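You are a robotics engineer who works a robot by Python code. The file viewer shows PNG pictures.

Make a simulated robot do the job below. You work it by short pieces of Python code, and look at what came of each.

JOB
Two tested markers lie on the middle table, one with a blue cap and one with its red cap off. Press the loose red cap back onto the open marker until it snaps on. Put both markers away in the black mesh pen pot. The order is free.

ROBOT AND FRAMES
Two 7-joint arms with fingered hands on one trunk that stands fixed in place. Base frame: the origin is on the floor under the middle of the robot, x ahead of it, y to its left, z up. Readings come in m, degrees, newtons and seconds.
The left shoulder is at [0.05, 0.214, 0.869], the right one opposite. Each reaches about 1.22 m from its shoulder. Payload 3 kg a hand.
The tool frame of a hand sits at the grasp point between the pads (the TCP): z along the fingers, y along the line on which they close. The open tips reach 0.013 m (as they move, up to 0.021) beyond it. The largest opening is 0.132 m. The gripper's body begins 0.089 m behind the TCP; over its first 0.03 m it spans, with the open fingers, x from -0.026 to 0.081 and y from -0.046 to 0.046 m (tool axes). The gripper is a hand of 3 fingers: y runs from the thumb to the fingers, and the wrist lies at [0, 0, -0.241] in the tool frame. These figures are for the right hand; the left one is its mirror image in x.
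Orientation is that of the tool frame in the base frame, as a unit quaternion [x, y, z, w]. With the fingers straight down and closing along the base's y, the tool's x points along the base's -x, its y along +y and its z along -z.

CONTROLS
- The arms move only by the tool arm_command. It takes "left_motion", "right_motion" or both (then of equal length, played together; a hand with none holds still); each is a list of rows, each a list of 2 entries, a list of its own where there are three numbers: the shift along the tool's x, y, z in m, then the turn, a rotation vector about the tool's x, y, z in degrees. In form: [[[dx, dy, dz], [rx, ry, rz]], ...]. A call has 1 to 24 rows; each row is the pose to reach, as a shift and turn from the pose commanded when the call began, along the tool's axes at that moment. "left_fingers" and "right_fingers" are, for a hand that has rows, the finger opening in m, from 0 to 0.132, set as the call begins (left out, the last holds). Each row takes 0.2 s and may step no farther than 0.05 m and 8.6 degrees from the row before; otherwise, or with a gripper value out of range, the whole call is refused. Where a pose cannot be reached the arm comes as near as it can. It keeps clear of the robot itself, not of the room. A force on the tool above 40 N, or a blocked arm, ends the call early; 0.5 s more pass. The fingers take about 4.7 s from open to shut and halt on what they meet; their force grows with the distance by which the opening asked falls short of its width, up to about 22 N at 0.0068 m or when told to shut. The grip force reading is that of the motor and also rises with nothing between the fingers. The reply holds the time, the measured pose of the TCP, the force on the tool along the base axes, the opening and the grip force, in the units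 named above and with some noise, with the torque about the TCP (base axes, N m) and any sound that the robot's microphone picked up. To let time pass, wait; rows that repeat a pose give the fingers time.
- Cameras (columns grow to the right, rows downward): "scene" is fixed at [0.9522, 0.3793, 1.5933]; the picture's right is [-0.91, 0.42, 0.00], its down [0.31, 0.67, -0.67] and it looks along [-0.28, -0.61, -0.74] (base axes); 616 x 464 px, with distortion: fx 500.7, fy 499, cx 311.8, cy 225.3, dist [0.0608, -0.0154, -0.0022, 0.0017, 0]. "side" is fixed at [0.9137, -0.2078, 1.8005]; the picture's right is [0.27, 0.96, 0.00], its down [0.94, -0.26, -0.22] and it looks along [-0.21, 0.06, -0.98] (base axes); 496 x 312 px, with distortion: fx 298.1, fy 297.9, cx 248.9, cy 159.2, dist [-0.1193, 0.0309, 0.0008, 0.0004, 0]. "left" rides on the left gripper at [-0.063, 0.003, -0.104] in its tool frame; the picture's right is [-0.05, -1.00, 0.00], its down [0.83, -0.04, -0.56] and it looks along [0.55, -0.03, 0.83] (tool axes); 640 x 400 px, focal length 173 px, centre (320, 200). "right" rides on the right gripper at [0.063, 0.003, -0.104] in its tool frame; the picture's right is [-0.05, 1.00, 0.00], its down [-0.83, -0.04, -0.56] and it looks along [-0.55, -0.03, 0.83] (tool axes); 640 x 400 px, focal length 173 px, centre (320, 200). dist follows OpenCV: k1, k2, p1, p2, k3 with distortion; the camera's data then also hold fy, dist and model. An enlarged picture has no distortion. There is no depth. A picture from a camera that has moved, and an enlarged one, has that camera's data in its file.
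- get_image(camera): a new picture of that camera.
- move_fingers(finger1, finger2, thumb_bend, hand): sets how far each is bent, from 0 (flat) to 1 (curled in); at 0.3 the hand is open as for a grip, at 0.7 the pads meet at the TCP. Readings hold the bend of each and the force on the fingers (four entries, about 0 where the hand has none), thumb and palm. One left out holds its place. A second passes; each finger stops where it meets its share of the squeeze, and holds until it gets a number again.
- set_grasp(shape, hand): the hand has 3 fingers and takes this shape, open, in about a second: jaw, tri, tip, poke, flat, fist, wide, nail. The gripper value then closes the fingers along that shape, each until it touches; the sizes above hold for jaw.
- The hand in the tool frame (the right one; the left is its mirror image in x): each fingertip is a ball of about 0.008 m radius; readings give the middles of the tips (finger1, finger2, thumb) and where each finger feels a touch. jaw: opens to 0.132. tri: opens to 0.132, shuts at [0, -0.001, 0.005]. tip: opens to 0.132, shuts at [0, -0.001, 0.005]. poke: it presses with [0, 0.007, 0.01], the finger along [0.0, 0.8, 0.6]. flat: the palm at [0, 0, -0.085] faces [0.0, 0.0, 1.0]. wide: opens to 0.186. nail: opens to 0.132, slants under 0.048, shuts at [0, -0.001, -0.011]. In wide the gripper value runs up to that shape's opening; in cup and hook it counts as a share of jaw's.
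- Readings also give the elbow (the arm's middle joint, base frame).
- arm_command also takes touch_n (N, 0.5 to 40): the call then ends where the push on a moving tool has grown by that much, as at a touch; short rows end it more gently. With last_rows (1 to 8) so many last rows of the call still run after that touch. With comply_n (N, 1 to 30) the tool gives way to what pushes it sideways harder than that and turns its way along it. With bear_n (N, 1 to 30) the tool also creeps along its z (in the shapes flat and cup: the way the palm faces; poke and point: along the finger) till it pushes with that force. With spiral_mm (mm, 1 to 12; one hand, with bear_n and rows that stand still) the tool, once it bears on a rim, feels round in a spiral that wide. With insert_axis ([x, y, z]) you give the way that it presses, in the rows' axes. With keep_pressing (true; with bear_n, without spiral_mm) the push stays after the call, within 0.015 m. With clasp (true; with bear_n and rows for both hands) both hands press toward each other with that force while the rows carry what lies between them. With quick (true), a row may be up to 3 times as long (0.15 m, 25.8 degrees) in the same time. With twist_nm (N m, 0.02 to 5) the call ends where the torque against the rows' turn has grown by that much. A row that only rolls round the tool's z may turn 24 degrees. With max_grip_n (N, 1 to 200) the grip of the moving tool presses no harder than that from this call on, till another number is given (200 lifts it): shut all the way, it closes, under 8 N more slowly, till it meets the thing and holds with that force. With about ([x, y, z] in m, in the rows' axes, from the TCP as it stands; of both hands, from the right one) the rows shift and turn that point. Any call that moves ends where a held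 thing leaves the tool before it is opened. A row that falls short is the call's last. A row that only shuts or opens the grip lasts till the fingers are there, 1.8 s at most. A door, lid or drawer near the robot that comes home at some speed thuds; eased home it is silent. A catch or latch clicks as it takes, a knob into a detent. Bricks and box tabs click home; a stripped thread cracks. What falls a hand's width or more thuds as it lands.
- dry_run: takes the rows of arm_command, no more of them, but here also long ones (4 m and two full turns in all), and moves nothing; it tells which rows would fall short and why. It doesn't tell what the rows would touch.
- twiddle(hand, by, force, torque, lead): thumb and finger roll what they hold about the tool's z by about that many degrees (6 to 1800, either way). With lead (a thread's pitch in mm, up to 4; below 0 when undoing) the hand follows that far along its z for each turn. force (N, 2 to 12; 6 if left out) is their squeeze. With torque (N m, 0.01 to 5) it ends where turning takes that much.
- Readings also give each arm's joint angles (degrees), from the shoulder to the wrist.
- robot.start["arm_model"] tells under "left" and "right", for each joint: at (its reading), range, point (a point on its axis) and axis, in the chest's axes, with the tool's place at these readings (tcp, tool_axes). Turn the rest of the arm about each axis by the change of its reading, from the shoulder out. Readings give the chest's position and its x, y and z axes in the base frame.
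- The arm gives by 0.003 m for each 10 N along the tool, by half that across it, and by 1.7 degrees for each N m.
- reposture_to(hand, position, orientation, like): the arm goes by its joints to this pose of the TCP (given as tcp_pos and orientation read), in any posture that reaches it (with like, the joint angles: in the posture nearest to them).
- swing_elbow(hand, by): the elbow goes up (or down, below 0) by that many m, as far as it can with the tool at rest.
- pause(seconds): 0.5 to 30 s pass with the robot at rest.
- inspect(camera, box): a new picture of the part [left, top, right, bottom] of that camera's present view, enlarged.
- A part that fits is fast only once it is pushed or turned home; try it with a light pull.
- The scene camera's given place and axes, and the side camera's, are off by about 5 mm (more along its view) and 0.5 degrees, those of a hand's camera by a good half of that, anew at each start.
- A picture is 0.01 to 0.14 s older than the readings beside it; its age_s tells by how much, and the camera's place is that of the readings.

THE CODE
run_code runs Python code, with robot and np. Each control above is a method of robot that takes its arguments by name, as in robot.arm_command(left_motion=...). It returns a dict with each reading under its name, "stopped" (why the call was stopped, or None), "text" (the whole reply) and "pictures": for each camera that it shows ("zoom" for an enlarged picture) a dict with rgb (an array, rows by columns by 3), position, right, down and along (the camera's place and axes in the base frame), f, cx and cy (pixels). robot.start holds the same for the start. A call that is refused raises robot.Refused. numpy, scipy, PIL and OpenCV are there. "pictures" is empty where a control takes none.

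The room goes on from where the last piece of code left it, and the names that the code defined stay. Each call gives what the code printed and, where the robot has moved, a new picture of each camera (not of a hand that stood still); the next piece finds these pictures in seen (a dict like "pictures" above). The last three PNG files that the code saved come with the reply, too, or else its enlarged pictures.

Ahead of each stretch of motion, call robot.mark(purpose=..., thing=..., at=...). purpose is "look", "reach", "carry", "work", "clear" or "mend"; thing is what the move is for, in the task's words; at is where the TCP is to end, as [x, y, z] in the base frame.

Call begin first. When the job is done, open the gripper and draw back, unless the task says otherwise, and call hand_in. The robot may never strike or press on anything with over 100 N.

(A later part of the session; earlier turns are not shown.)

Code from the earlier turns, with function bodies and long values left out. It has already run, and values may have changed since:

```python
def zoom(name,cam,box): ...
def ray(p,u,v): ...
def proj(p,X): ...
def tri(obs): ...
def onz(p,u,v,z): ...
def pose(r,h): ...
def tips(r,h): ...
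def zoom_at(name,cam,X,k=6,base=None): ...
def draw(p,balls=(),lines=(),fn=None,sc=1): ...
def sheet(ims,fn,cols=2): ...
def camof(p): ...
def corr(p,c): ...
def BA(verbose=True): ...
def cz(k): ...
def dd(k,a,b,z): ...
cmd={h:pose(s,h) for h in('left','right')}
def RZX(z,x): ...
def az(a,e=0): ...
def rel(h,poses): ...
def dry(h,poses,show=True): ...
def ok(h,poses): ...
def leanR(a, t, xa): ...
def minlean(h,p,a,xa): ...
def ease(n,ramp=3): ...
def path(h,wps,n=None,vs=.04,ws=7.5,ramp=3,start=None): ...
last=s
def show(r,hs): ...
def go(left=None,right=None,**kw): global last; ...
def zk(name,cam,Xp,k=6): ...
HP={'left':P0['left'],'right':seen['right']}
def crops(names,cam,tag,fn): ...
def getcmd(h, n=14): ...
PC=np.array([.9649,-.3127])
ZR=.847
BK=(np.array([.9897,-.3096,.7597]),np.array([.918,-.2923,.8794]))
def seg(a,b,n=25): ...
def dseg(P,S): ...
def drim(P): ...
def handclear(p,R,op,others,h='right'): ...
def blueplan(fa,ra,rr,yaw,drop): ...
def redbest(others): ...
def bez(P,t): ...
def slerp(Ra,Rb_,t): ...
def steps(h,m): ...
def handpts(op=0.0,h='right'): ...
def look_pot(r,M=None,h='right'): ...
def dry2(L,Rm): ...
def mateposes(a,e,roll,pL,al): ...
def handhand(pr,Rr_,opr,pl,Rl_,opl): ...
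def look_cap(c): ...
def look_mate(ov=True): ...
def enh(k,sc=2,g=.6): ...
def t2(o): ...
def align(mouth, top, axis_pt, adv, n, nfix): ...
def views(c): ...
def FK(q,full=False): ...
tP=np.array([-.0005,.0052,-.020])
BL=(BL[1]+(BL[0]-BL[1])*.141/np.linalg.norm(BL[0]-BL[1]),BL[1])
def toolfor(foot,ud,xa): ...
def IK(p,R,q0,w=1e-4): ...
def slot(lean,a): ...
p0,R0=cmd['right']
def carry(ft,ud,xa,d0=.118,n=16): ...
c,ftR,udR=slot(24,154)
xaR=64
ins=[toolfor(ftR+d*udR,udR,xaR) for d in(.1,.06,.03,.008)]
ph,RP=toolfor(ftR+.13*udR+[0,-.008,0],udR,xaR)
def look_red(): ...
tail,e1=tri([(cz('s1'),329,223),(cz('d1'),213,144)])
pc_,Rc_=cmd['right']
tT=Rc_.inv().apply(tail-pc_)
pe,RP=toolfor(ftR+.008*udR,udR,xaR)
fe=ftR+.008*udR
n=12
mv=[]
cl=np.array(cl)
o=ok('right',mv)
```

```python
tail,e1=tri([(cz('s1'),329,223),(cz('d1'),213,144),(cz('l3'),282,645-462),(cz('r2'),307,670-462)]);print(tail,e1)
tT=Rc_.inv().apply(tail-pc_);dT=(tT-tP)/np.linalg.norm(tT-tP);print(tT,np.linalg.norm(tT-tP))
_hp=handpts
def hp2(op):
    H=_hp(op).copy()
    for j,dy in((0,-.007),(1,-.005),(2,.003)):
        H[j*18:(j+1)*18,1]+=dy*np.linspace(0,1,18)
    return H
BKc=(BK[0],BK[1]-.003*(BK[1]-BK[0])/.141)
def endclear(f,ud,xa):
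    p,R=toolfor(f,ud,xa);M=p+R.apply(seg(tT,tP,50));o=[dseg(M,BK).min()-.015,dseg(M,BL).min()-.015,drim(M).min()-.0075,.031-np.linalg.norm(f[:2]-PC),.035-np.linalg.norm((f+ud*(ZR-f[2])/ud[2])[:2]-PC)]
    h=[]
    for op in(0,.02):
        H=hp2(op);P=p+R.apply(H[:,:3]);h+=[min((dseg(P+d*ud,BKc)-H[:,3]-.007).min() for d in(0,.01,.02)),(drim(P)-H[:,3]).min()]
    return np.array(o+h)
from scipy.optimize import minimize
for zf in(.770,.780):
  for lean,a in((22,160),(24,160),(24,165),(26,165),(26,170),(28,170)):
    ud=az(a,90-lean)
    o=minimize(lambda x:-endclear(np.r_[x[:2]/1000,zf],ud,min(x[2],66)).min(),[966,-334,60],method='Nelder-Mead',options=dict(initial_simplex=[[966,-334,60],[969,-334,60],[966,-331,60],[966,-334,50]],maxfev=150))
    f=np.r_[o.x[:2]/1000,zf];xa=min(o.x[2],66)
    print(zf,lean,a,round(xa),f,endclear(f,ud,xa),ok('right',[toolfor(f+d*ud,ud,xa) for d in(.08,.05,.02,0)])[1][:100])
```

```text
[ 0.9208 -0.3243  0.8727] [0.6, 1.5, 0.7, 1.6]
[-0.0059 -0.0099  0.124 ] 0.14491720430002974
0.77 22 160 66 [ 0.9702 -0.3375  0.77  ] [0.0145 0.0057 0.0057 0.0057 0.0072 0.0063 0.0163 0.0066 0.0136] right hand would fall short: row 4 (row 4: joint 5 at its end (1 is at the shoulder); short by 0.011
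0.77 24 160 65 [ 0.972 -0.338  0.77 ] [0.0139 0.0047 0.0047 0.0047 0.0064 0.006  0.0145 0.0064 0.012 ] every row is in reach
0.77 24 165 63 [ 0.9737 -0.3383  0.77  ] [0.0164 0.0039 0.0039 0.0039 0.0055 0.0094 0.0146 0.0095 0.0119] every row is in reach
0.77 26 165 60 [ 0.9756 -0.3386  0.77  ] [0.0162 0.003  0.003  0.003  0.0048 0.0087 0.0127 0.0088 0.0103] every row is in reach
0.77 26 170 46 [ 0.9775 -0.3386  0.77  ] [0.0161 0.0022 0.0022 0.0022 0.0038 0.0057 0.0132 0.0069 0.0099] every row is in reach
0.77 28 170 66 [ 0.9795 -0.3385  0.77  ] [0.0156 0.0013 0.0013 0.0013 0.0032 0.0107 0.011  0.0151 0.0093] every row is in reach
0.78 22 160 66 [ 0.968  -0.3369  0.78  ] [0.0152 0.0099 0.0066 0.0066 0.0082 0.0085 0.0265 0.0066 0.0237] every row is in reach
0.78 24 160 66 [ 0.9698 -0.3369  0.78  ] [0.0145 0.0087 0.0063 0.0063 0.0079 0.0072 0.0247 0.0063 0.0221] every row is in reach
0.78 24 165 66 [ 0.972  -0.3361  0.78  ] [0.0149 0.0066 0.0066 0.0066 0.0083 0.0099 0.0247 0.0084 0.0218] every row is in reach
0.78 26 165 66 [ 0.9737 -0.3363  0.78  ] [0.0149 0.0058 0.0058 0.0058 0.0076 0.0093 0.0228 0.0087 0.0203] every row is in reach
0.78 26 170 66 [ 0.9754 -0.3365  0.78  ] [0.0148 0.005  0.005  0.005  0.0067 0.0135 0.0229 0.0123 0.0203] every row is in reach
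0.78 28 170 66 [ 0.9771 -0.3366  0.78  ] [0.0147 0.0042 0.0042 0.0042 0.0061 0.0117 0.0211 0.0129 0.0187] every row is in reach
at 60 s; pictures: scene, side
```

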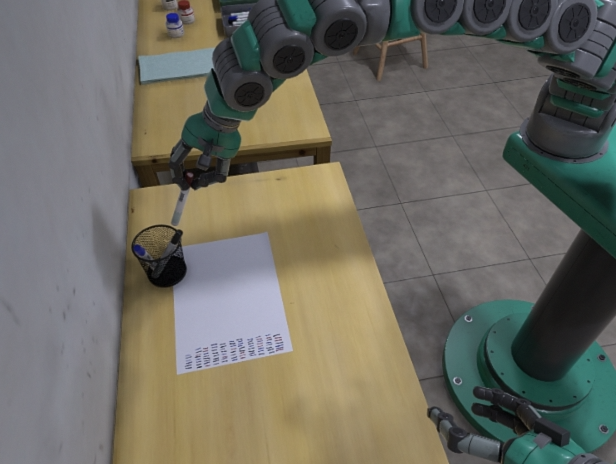

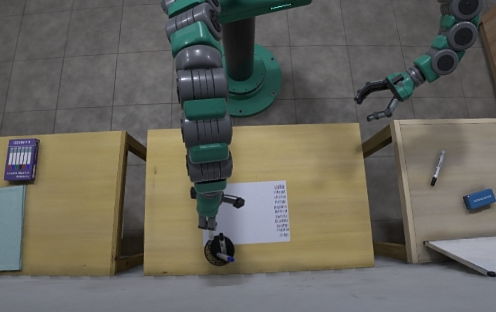

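```python
udR=az(165,66);fe=np.array([.9728,-.337,.773]);xaR=62
pe,RP=toolfor(fe,udR,xaR)
n=12;mv=[]
for a,b in zip(ease(n,3),np.r_[ease(6,1),np.ones(n-6)]):
    R=slerp(Rc_,RP,b);f=bez([tail,fe+.088*udR+[.012,0,0],fe+.045*udR,fe],a);mv.append((f-R.apply(tT),R))
cl=[];H=hp2(0)
for p,R in mv:
    M=p+R.apply(seg(tT,tP,60));P=p+R.apply(H[:,:3])
    cl.append(np.r_[M[0],dseg(M,BK).min()-.015,dseg(M,BL).min()-.015,drim(M).min()-.0075,(dseg(P,BKc)-H[:,3]-.007).min(),(drim(P)-H[:,3]).min()])
cl=np.array(cl);print(cl[:,3:].min(0));o=ok('right',mv);print(o)
assert o[0] and cl[:,3:].min()>.003
robot.mark(purpose='carry',thing='marker with the red cap',at=pe.tolist())
r=go(right=mv)
look_red()
```

```text
[0.0151 0.0045 0.0047 0.0083 0.0177]
(True, 'every row is in reach')
t 62.9 stopped: None
  right_tcp_pos: [0.9202, -0.3224, 0.8848]
  right_orientation: [0.823, 0.504, 0.186, 0.184]
  right_contact_force: [0.0, -0.5, -0.1]
  right_wrist_torque: [0.03, 0.01, 0.0]
  right_opening: 0.0028
  right_gripper_force: 10.2
  right_shape: jaw
  right_bend: [0.71, 0.7, 0.69]
  right_finger forces: [5.9, 10.5, 0.1, 0.0, 8.6, 0.1]
  right_fingertips: [[0.0116, 0.0057, 0.0045], [-0.0116, 0.0084, 0.0046], [0.0001, -0.0099, 0.0025]]
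  right_touch: [[0.0054, 0.0054, 0.0052], [-0.0071, 0.006, 0.0039], [-0.0026, -0.0021, 0.0042]]
  right_joint angles: [-20.7, 21.6, 18.3, 7.0, 163.9, -17.5, -163.8]
  right_elbow: [0.5443, -0.2421, 1.1928]
  right joints allow a turn about the tool's z of: [0.0, -10.0]
[[ 0.9711 -0.3378  0.7722]
 [ 0.9141 -0.3227  0.9046]] [ 0.9219 -0.3214  0.8856]
at 63 s; pictures: scene, right, side, a.png
```

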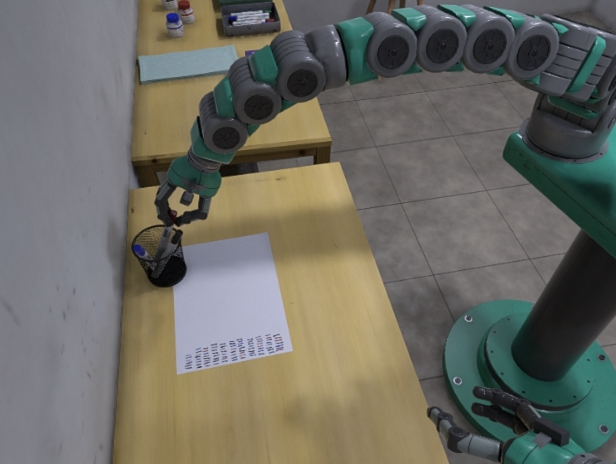

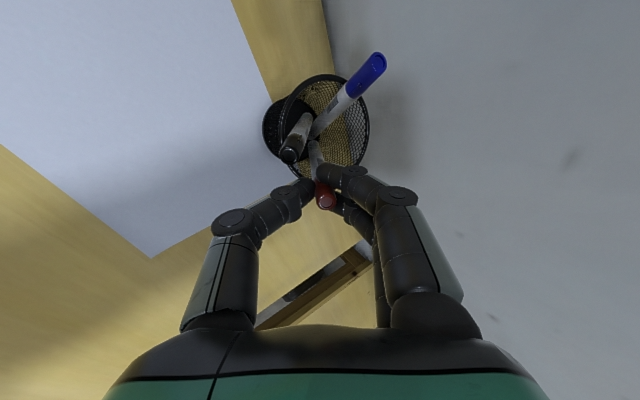

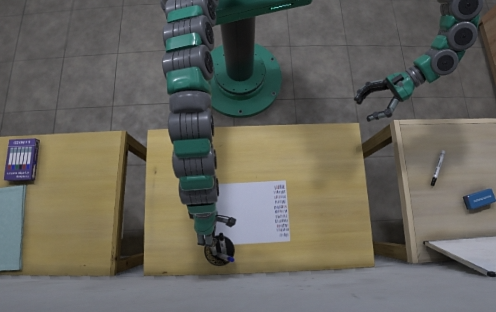

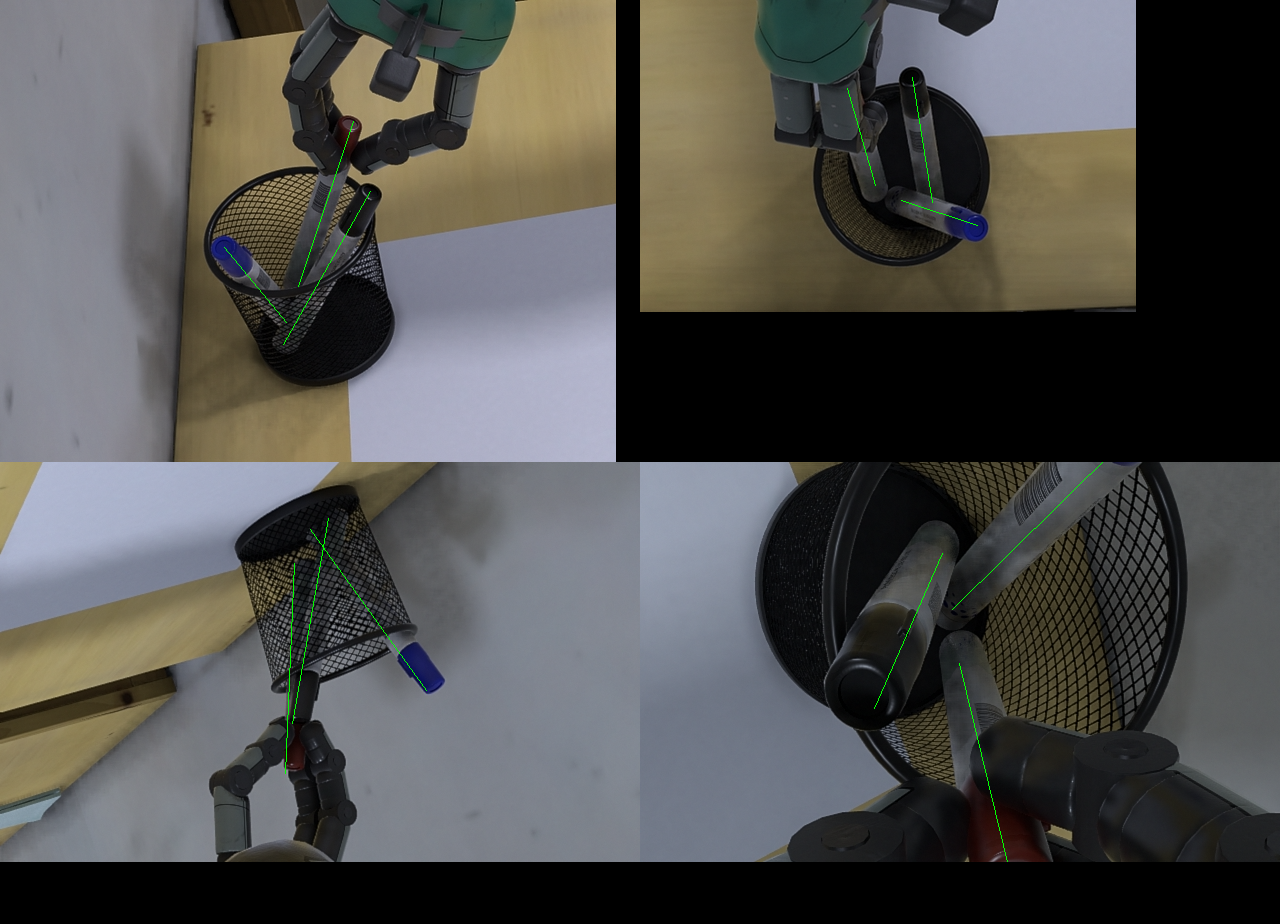

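```python
p0,R0=cmd['right'];pend=p0+.06*udR+[-.10,0.02,.08]
robot.mark(purpose='clear',thing='marker with the red cap',at=pend.tolist())
r=go(right=[cmd['right']],right_fingers=0.03)
look_pot(r)
```

```text
t 65.2 stopped: None
  right_tcp_pos: [0.9204, -0.3222, 0.8844]
  right_orientation: [0.823, 0.504, 0.186, 0.184]
  right_contact_force: [0.4, -0.1, 0.1]
  right_mean force: [0.05, 0.03, -0.26]
  right_wrist_torque: [0.03, 0.01, -0.02]
  right_opening: 0.0278
  right_gripper_force: 0.1
  right_shape: jaw
  right_bend: [0.61, 0.61, 0.62]
  right_finger forces: [3.4, 3.3, 0.1, 0.1, 0.1, 0.1]
  right_fingertips: [[0.0126, 0.0221, 0.0061], [-0.0117, 0.0224, 0.0051], [-0.0004, -0.0244, 0.0038]]
  right_touch: [[0.0063, 0.0198, 0.0052], [-0.0063, 0.02, 0.0046], -]
  right_joint angles: [-20.7, 21.6, 18.3, 7.0, 164.0, -17.5, -163.8]
  right_elbow: [0.5443, -0.2421, 1.1928]
  right joints allow a turn about the tool's z of: [0.0, -10.0]
at 65 s; pictures: scene, right, side, a.png
```

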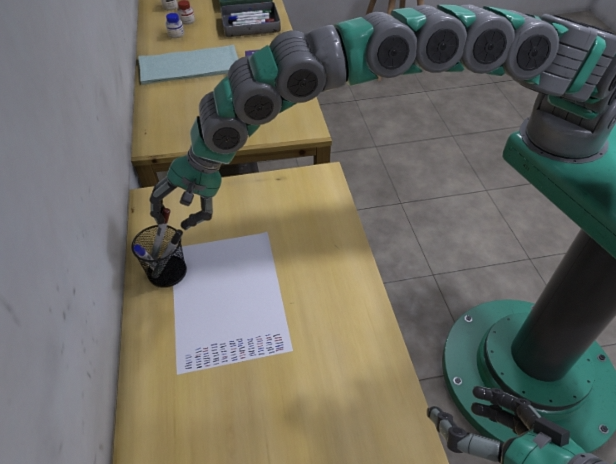

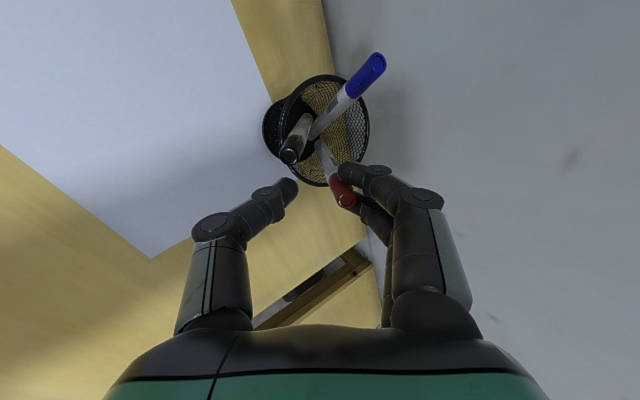

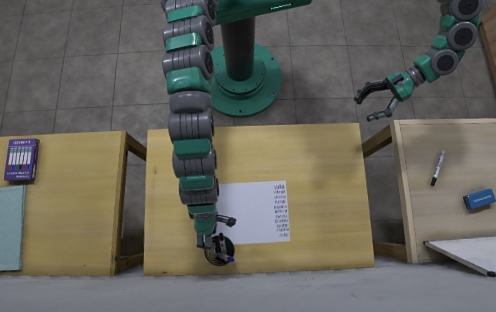

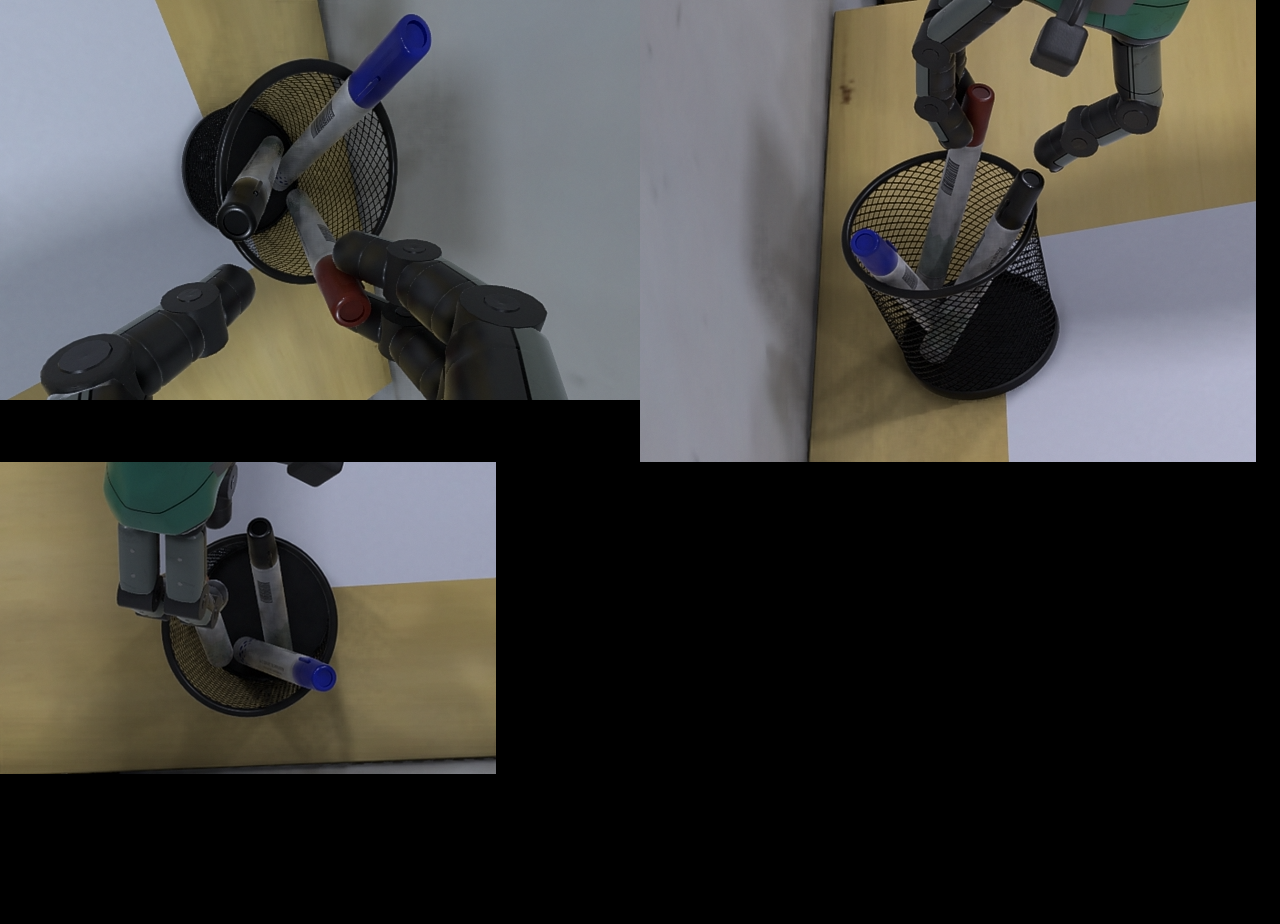

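```python
robot.mark(purpose='mend',thing='marker with the red cap',at=cmd['right'][0].tolist())
r=robot.move_fingers(finger1=0.67,finger2=0.53,hand='right');last=r;show(r,['right'])
look_pot(r)
```

```text
t 66.3 stopped: None
  right_tcp_pos: [0.9203, -0.3222, 0.8845]
  right_orientation: [0.823, 0.504, 0.186, 0.184]
  right_contact_force: [0.2, 0.0, 0.1]
  right_mean force: [-0.09, 0.27, 0.19]
  right_wrist_torque: [0.0, -0.04, 0.03]
  right_opening: 0.0266
  right_gripper_force: 0.0
  right_shape: fingers
  right_bend: [0.65, 0.53, 0.62]
  right_finger forces: [0.1, 0.0, 0.0, 0.0, 0.0, 0.0]
  right_fingertips: [[0.012, 0.0159, 0.0054], [-0.0119, 0.0363, 0.0044], [0.0001, -0.0242, 0.0048]]
  right_joint angles: [-20.7, 21.6, 18.3, 7.0, 163.9, -17.5, -163.8]
  right_elbow: [0.5443, -0.2421, 1.1928]
at 66 s; pictures: scene, side, a.png
```

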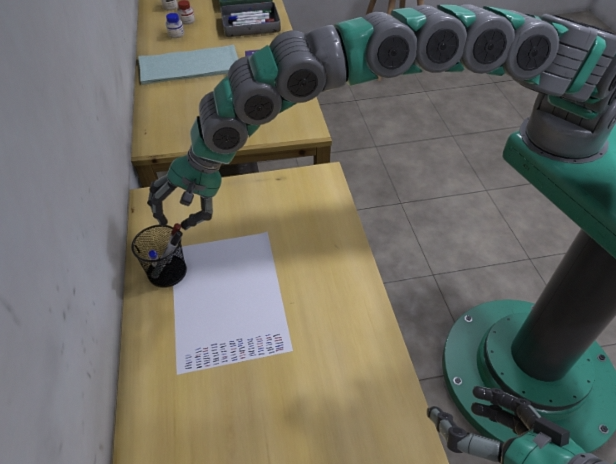

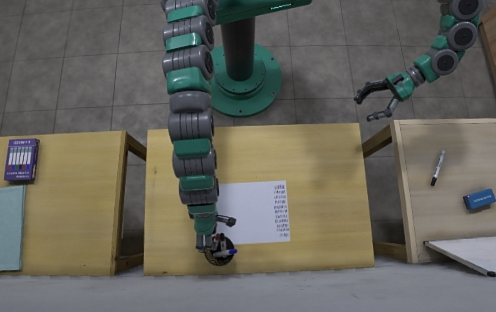

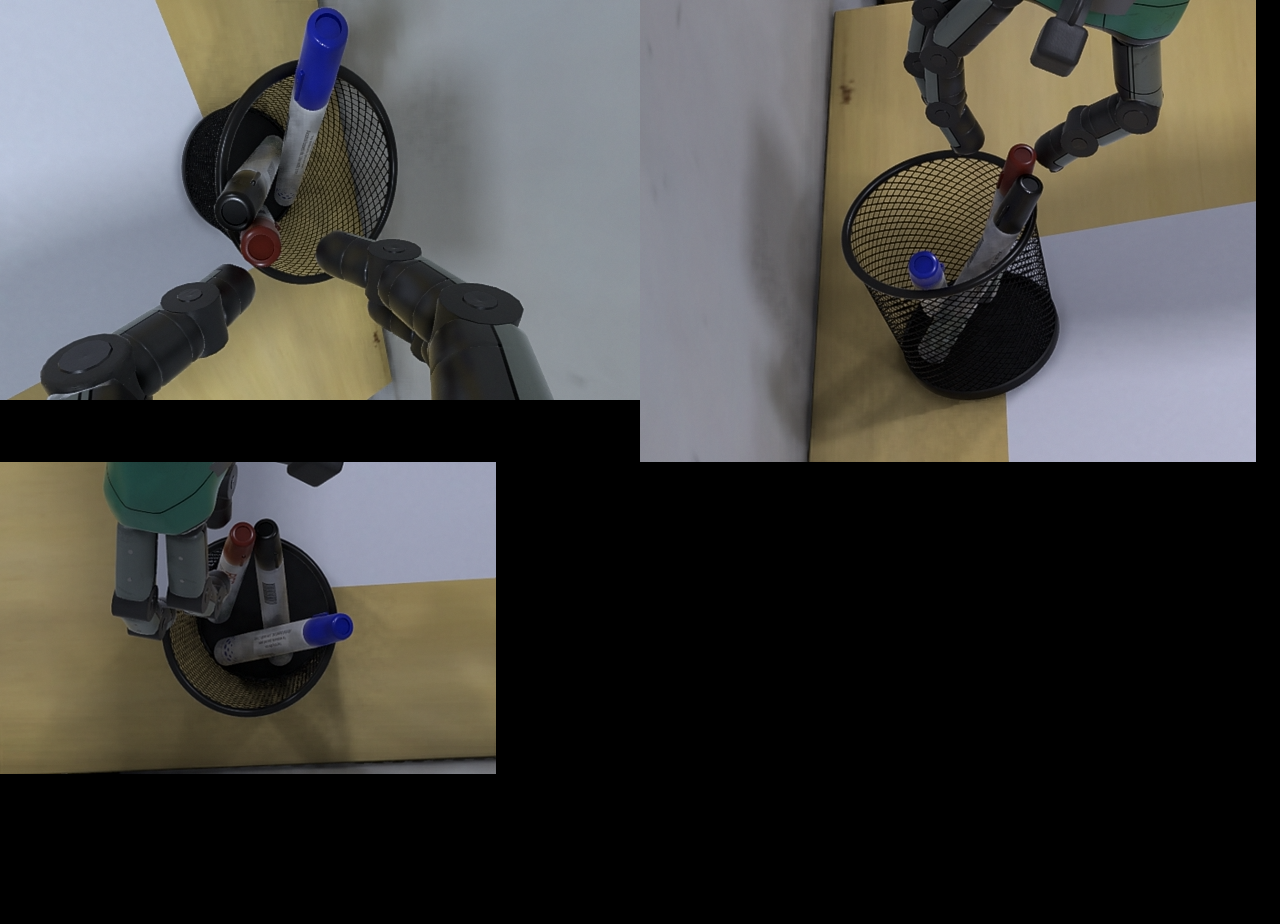

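```python
p0,R0=cmd['right'];pend=p0+np.array([-.15,0.02,.14])
mv=[(bez([p0,p0+[-.012,-.002,.09],pend],a),R0) for a in ease(11,4)]
o=ok('right',mv);print(o);assert o[0]
robot.mark(purpose='clear',thing='marker with the red cap',at=pend.tolist())
r=go(right=mv,right_fingers=0.08)
HP['right']=robot.get_image(camera='right')['pictures']['right'];HP['left']=robot.get_image(camera='left')['pictures']['left']
c=np.r_[PC,.83]
zk('s1','scene',c,5);zk('d1','side',c,8);zk('l3','left',c,7);zk('r2','right',c,4)
sheet([enh(k,1,.7) for k in('s1','d1','l3','r2')],'a.png')
sheet([enh('d_pot',2,.7),enh('d1',2,.7)],'b.png',1)
```

```text
(True, 'every row is in reach')
t 68.9 stopped: None
  right_tcp_pos: [0.7714, -0.3015, 1.0247]
  right_orientation: [0.822, 0.505, 0.186, 0.186]
  right_contact_force: [-0.3, 0.6, -0.5]
  right_wrist_torque: [0.02, 0.0, 0.02]
  right_opening: 0.0794
  right_gripper_force: 0.0
  right_shape: jaw
  right_bend: [0.46, 0.46, 0.47]
  right_finger forces: [0.0, 0.0, 0.0, 0.1, 0.0, 0.1]
  right_fingertips: [[0.0121, 0.0468, 0.0048], [-0.012, 0.0488, 0.0046], [-0.0004, -0.0488, 0.0051]]
  right_joint angles: [-15.7, 9.0, 17.4, 18.6, 134.9, -16.0, -140.0]
  right_elbow: [0.3939, -0.2872, 1.3548]
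  right joints allow a turn about the tool's z of: [320.0, -30.0]
at 69 s; pictures: scene, right, side, a.png, b.png
```

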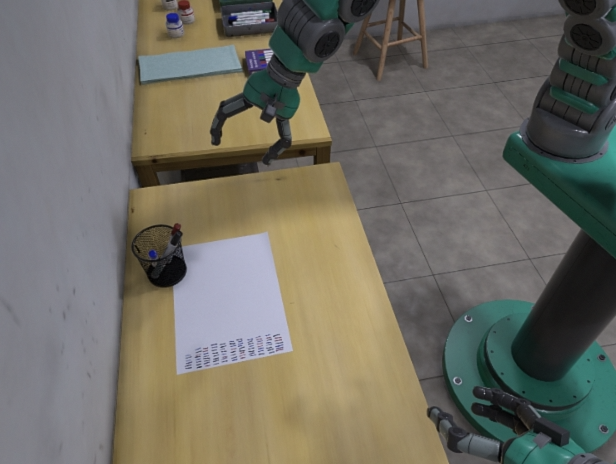

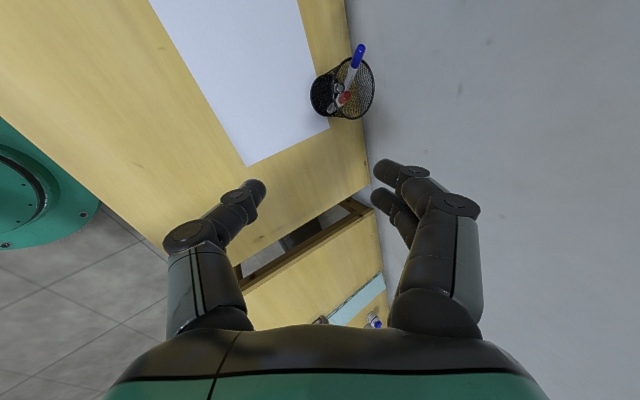

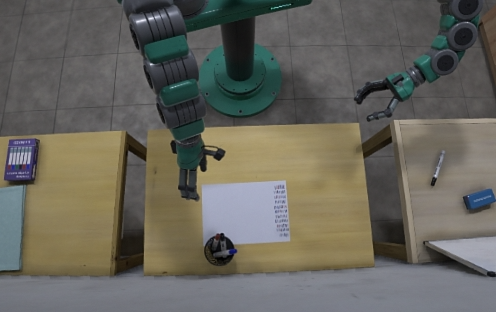

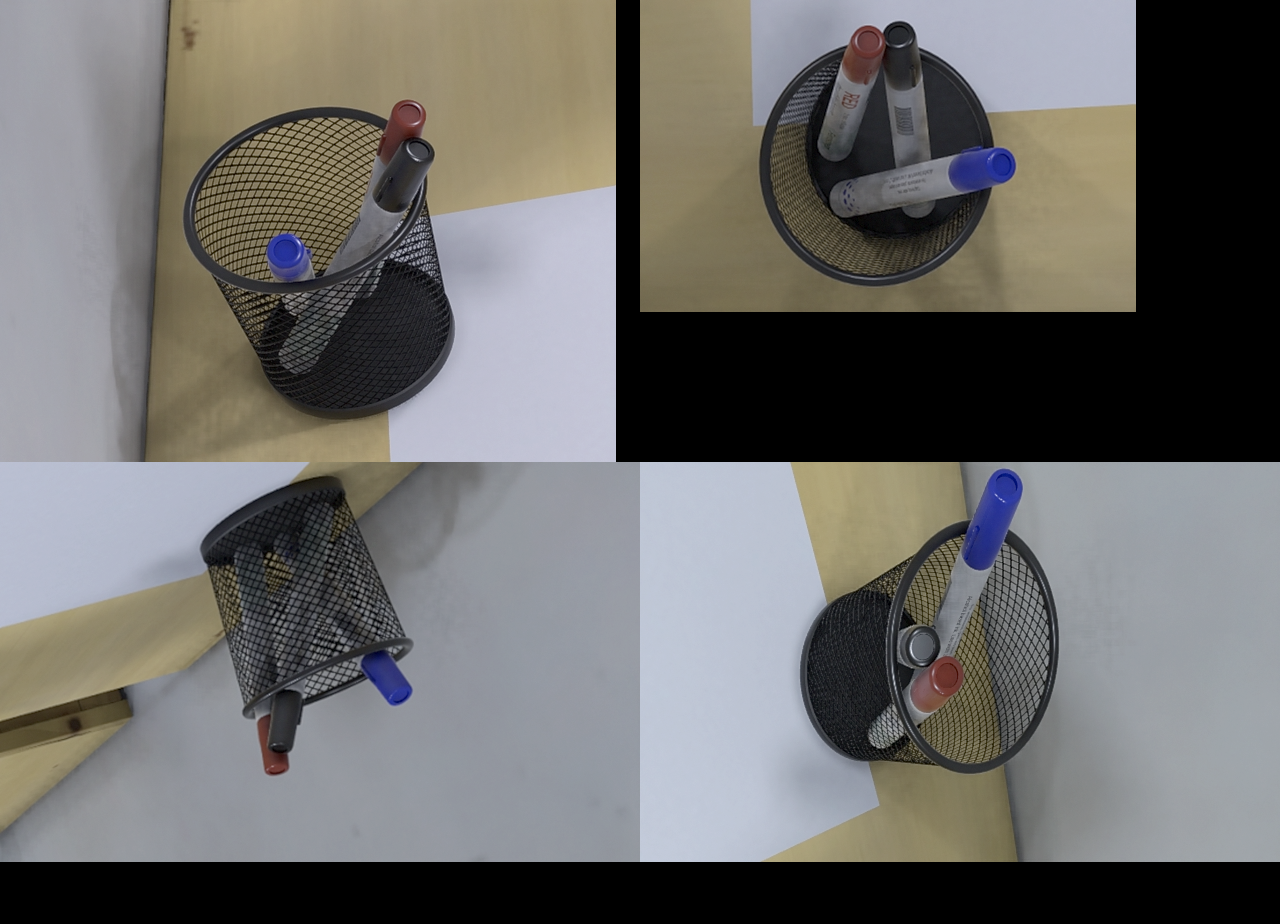

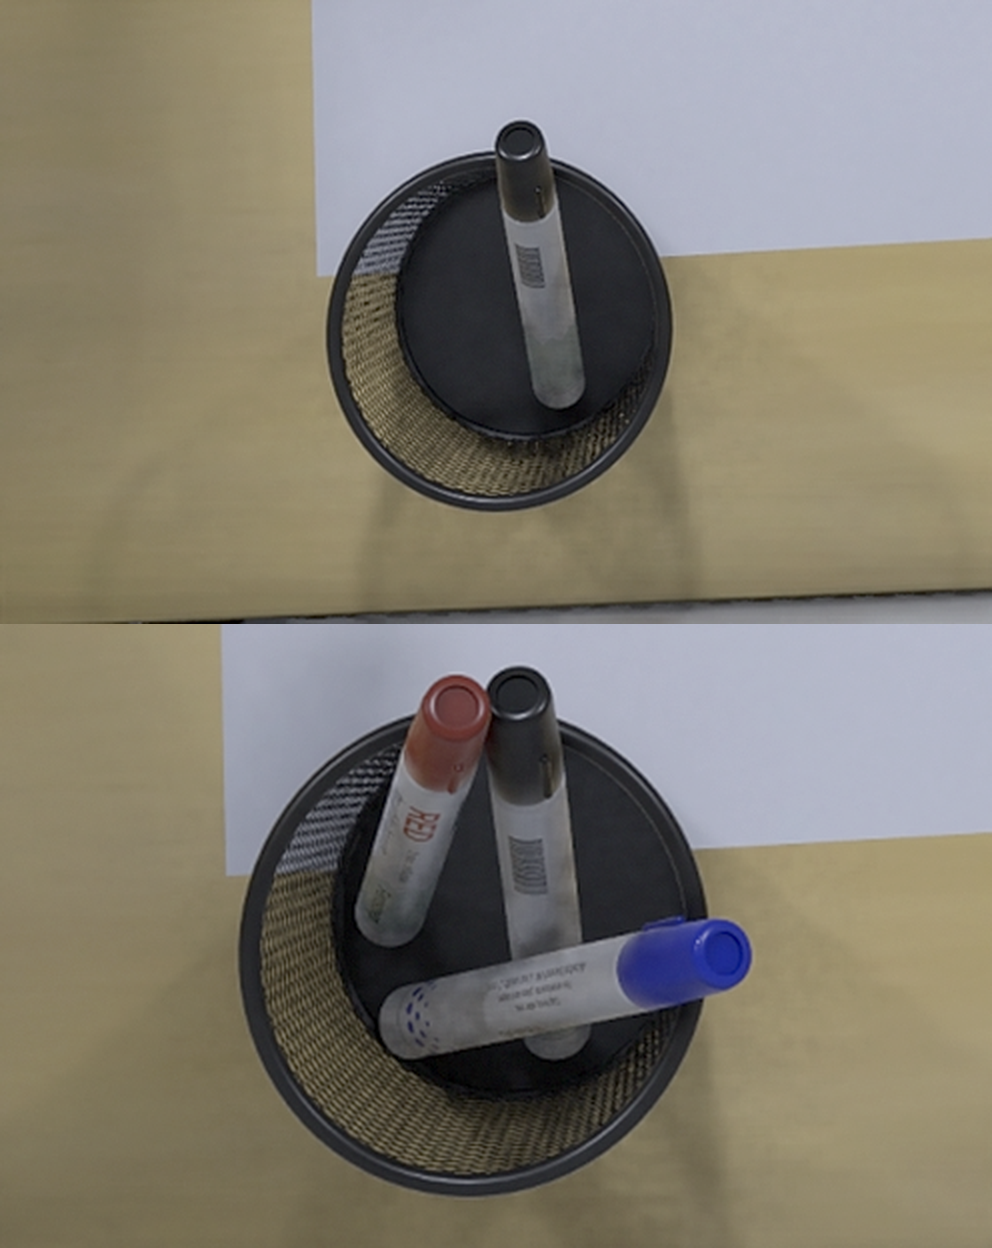

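Request:
hand_in()

```text
Handed in.
```

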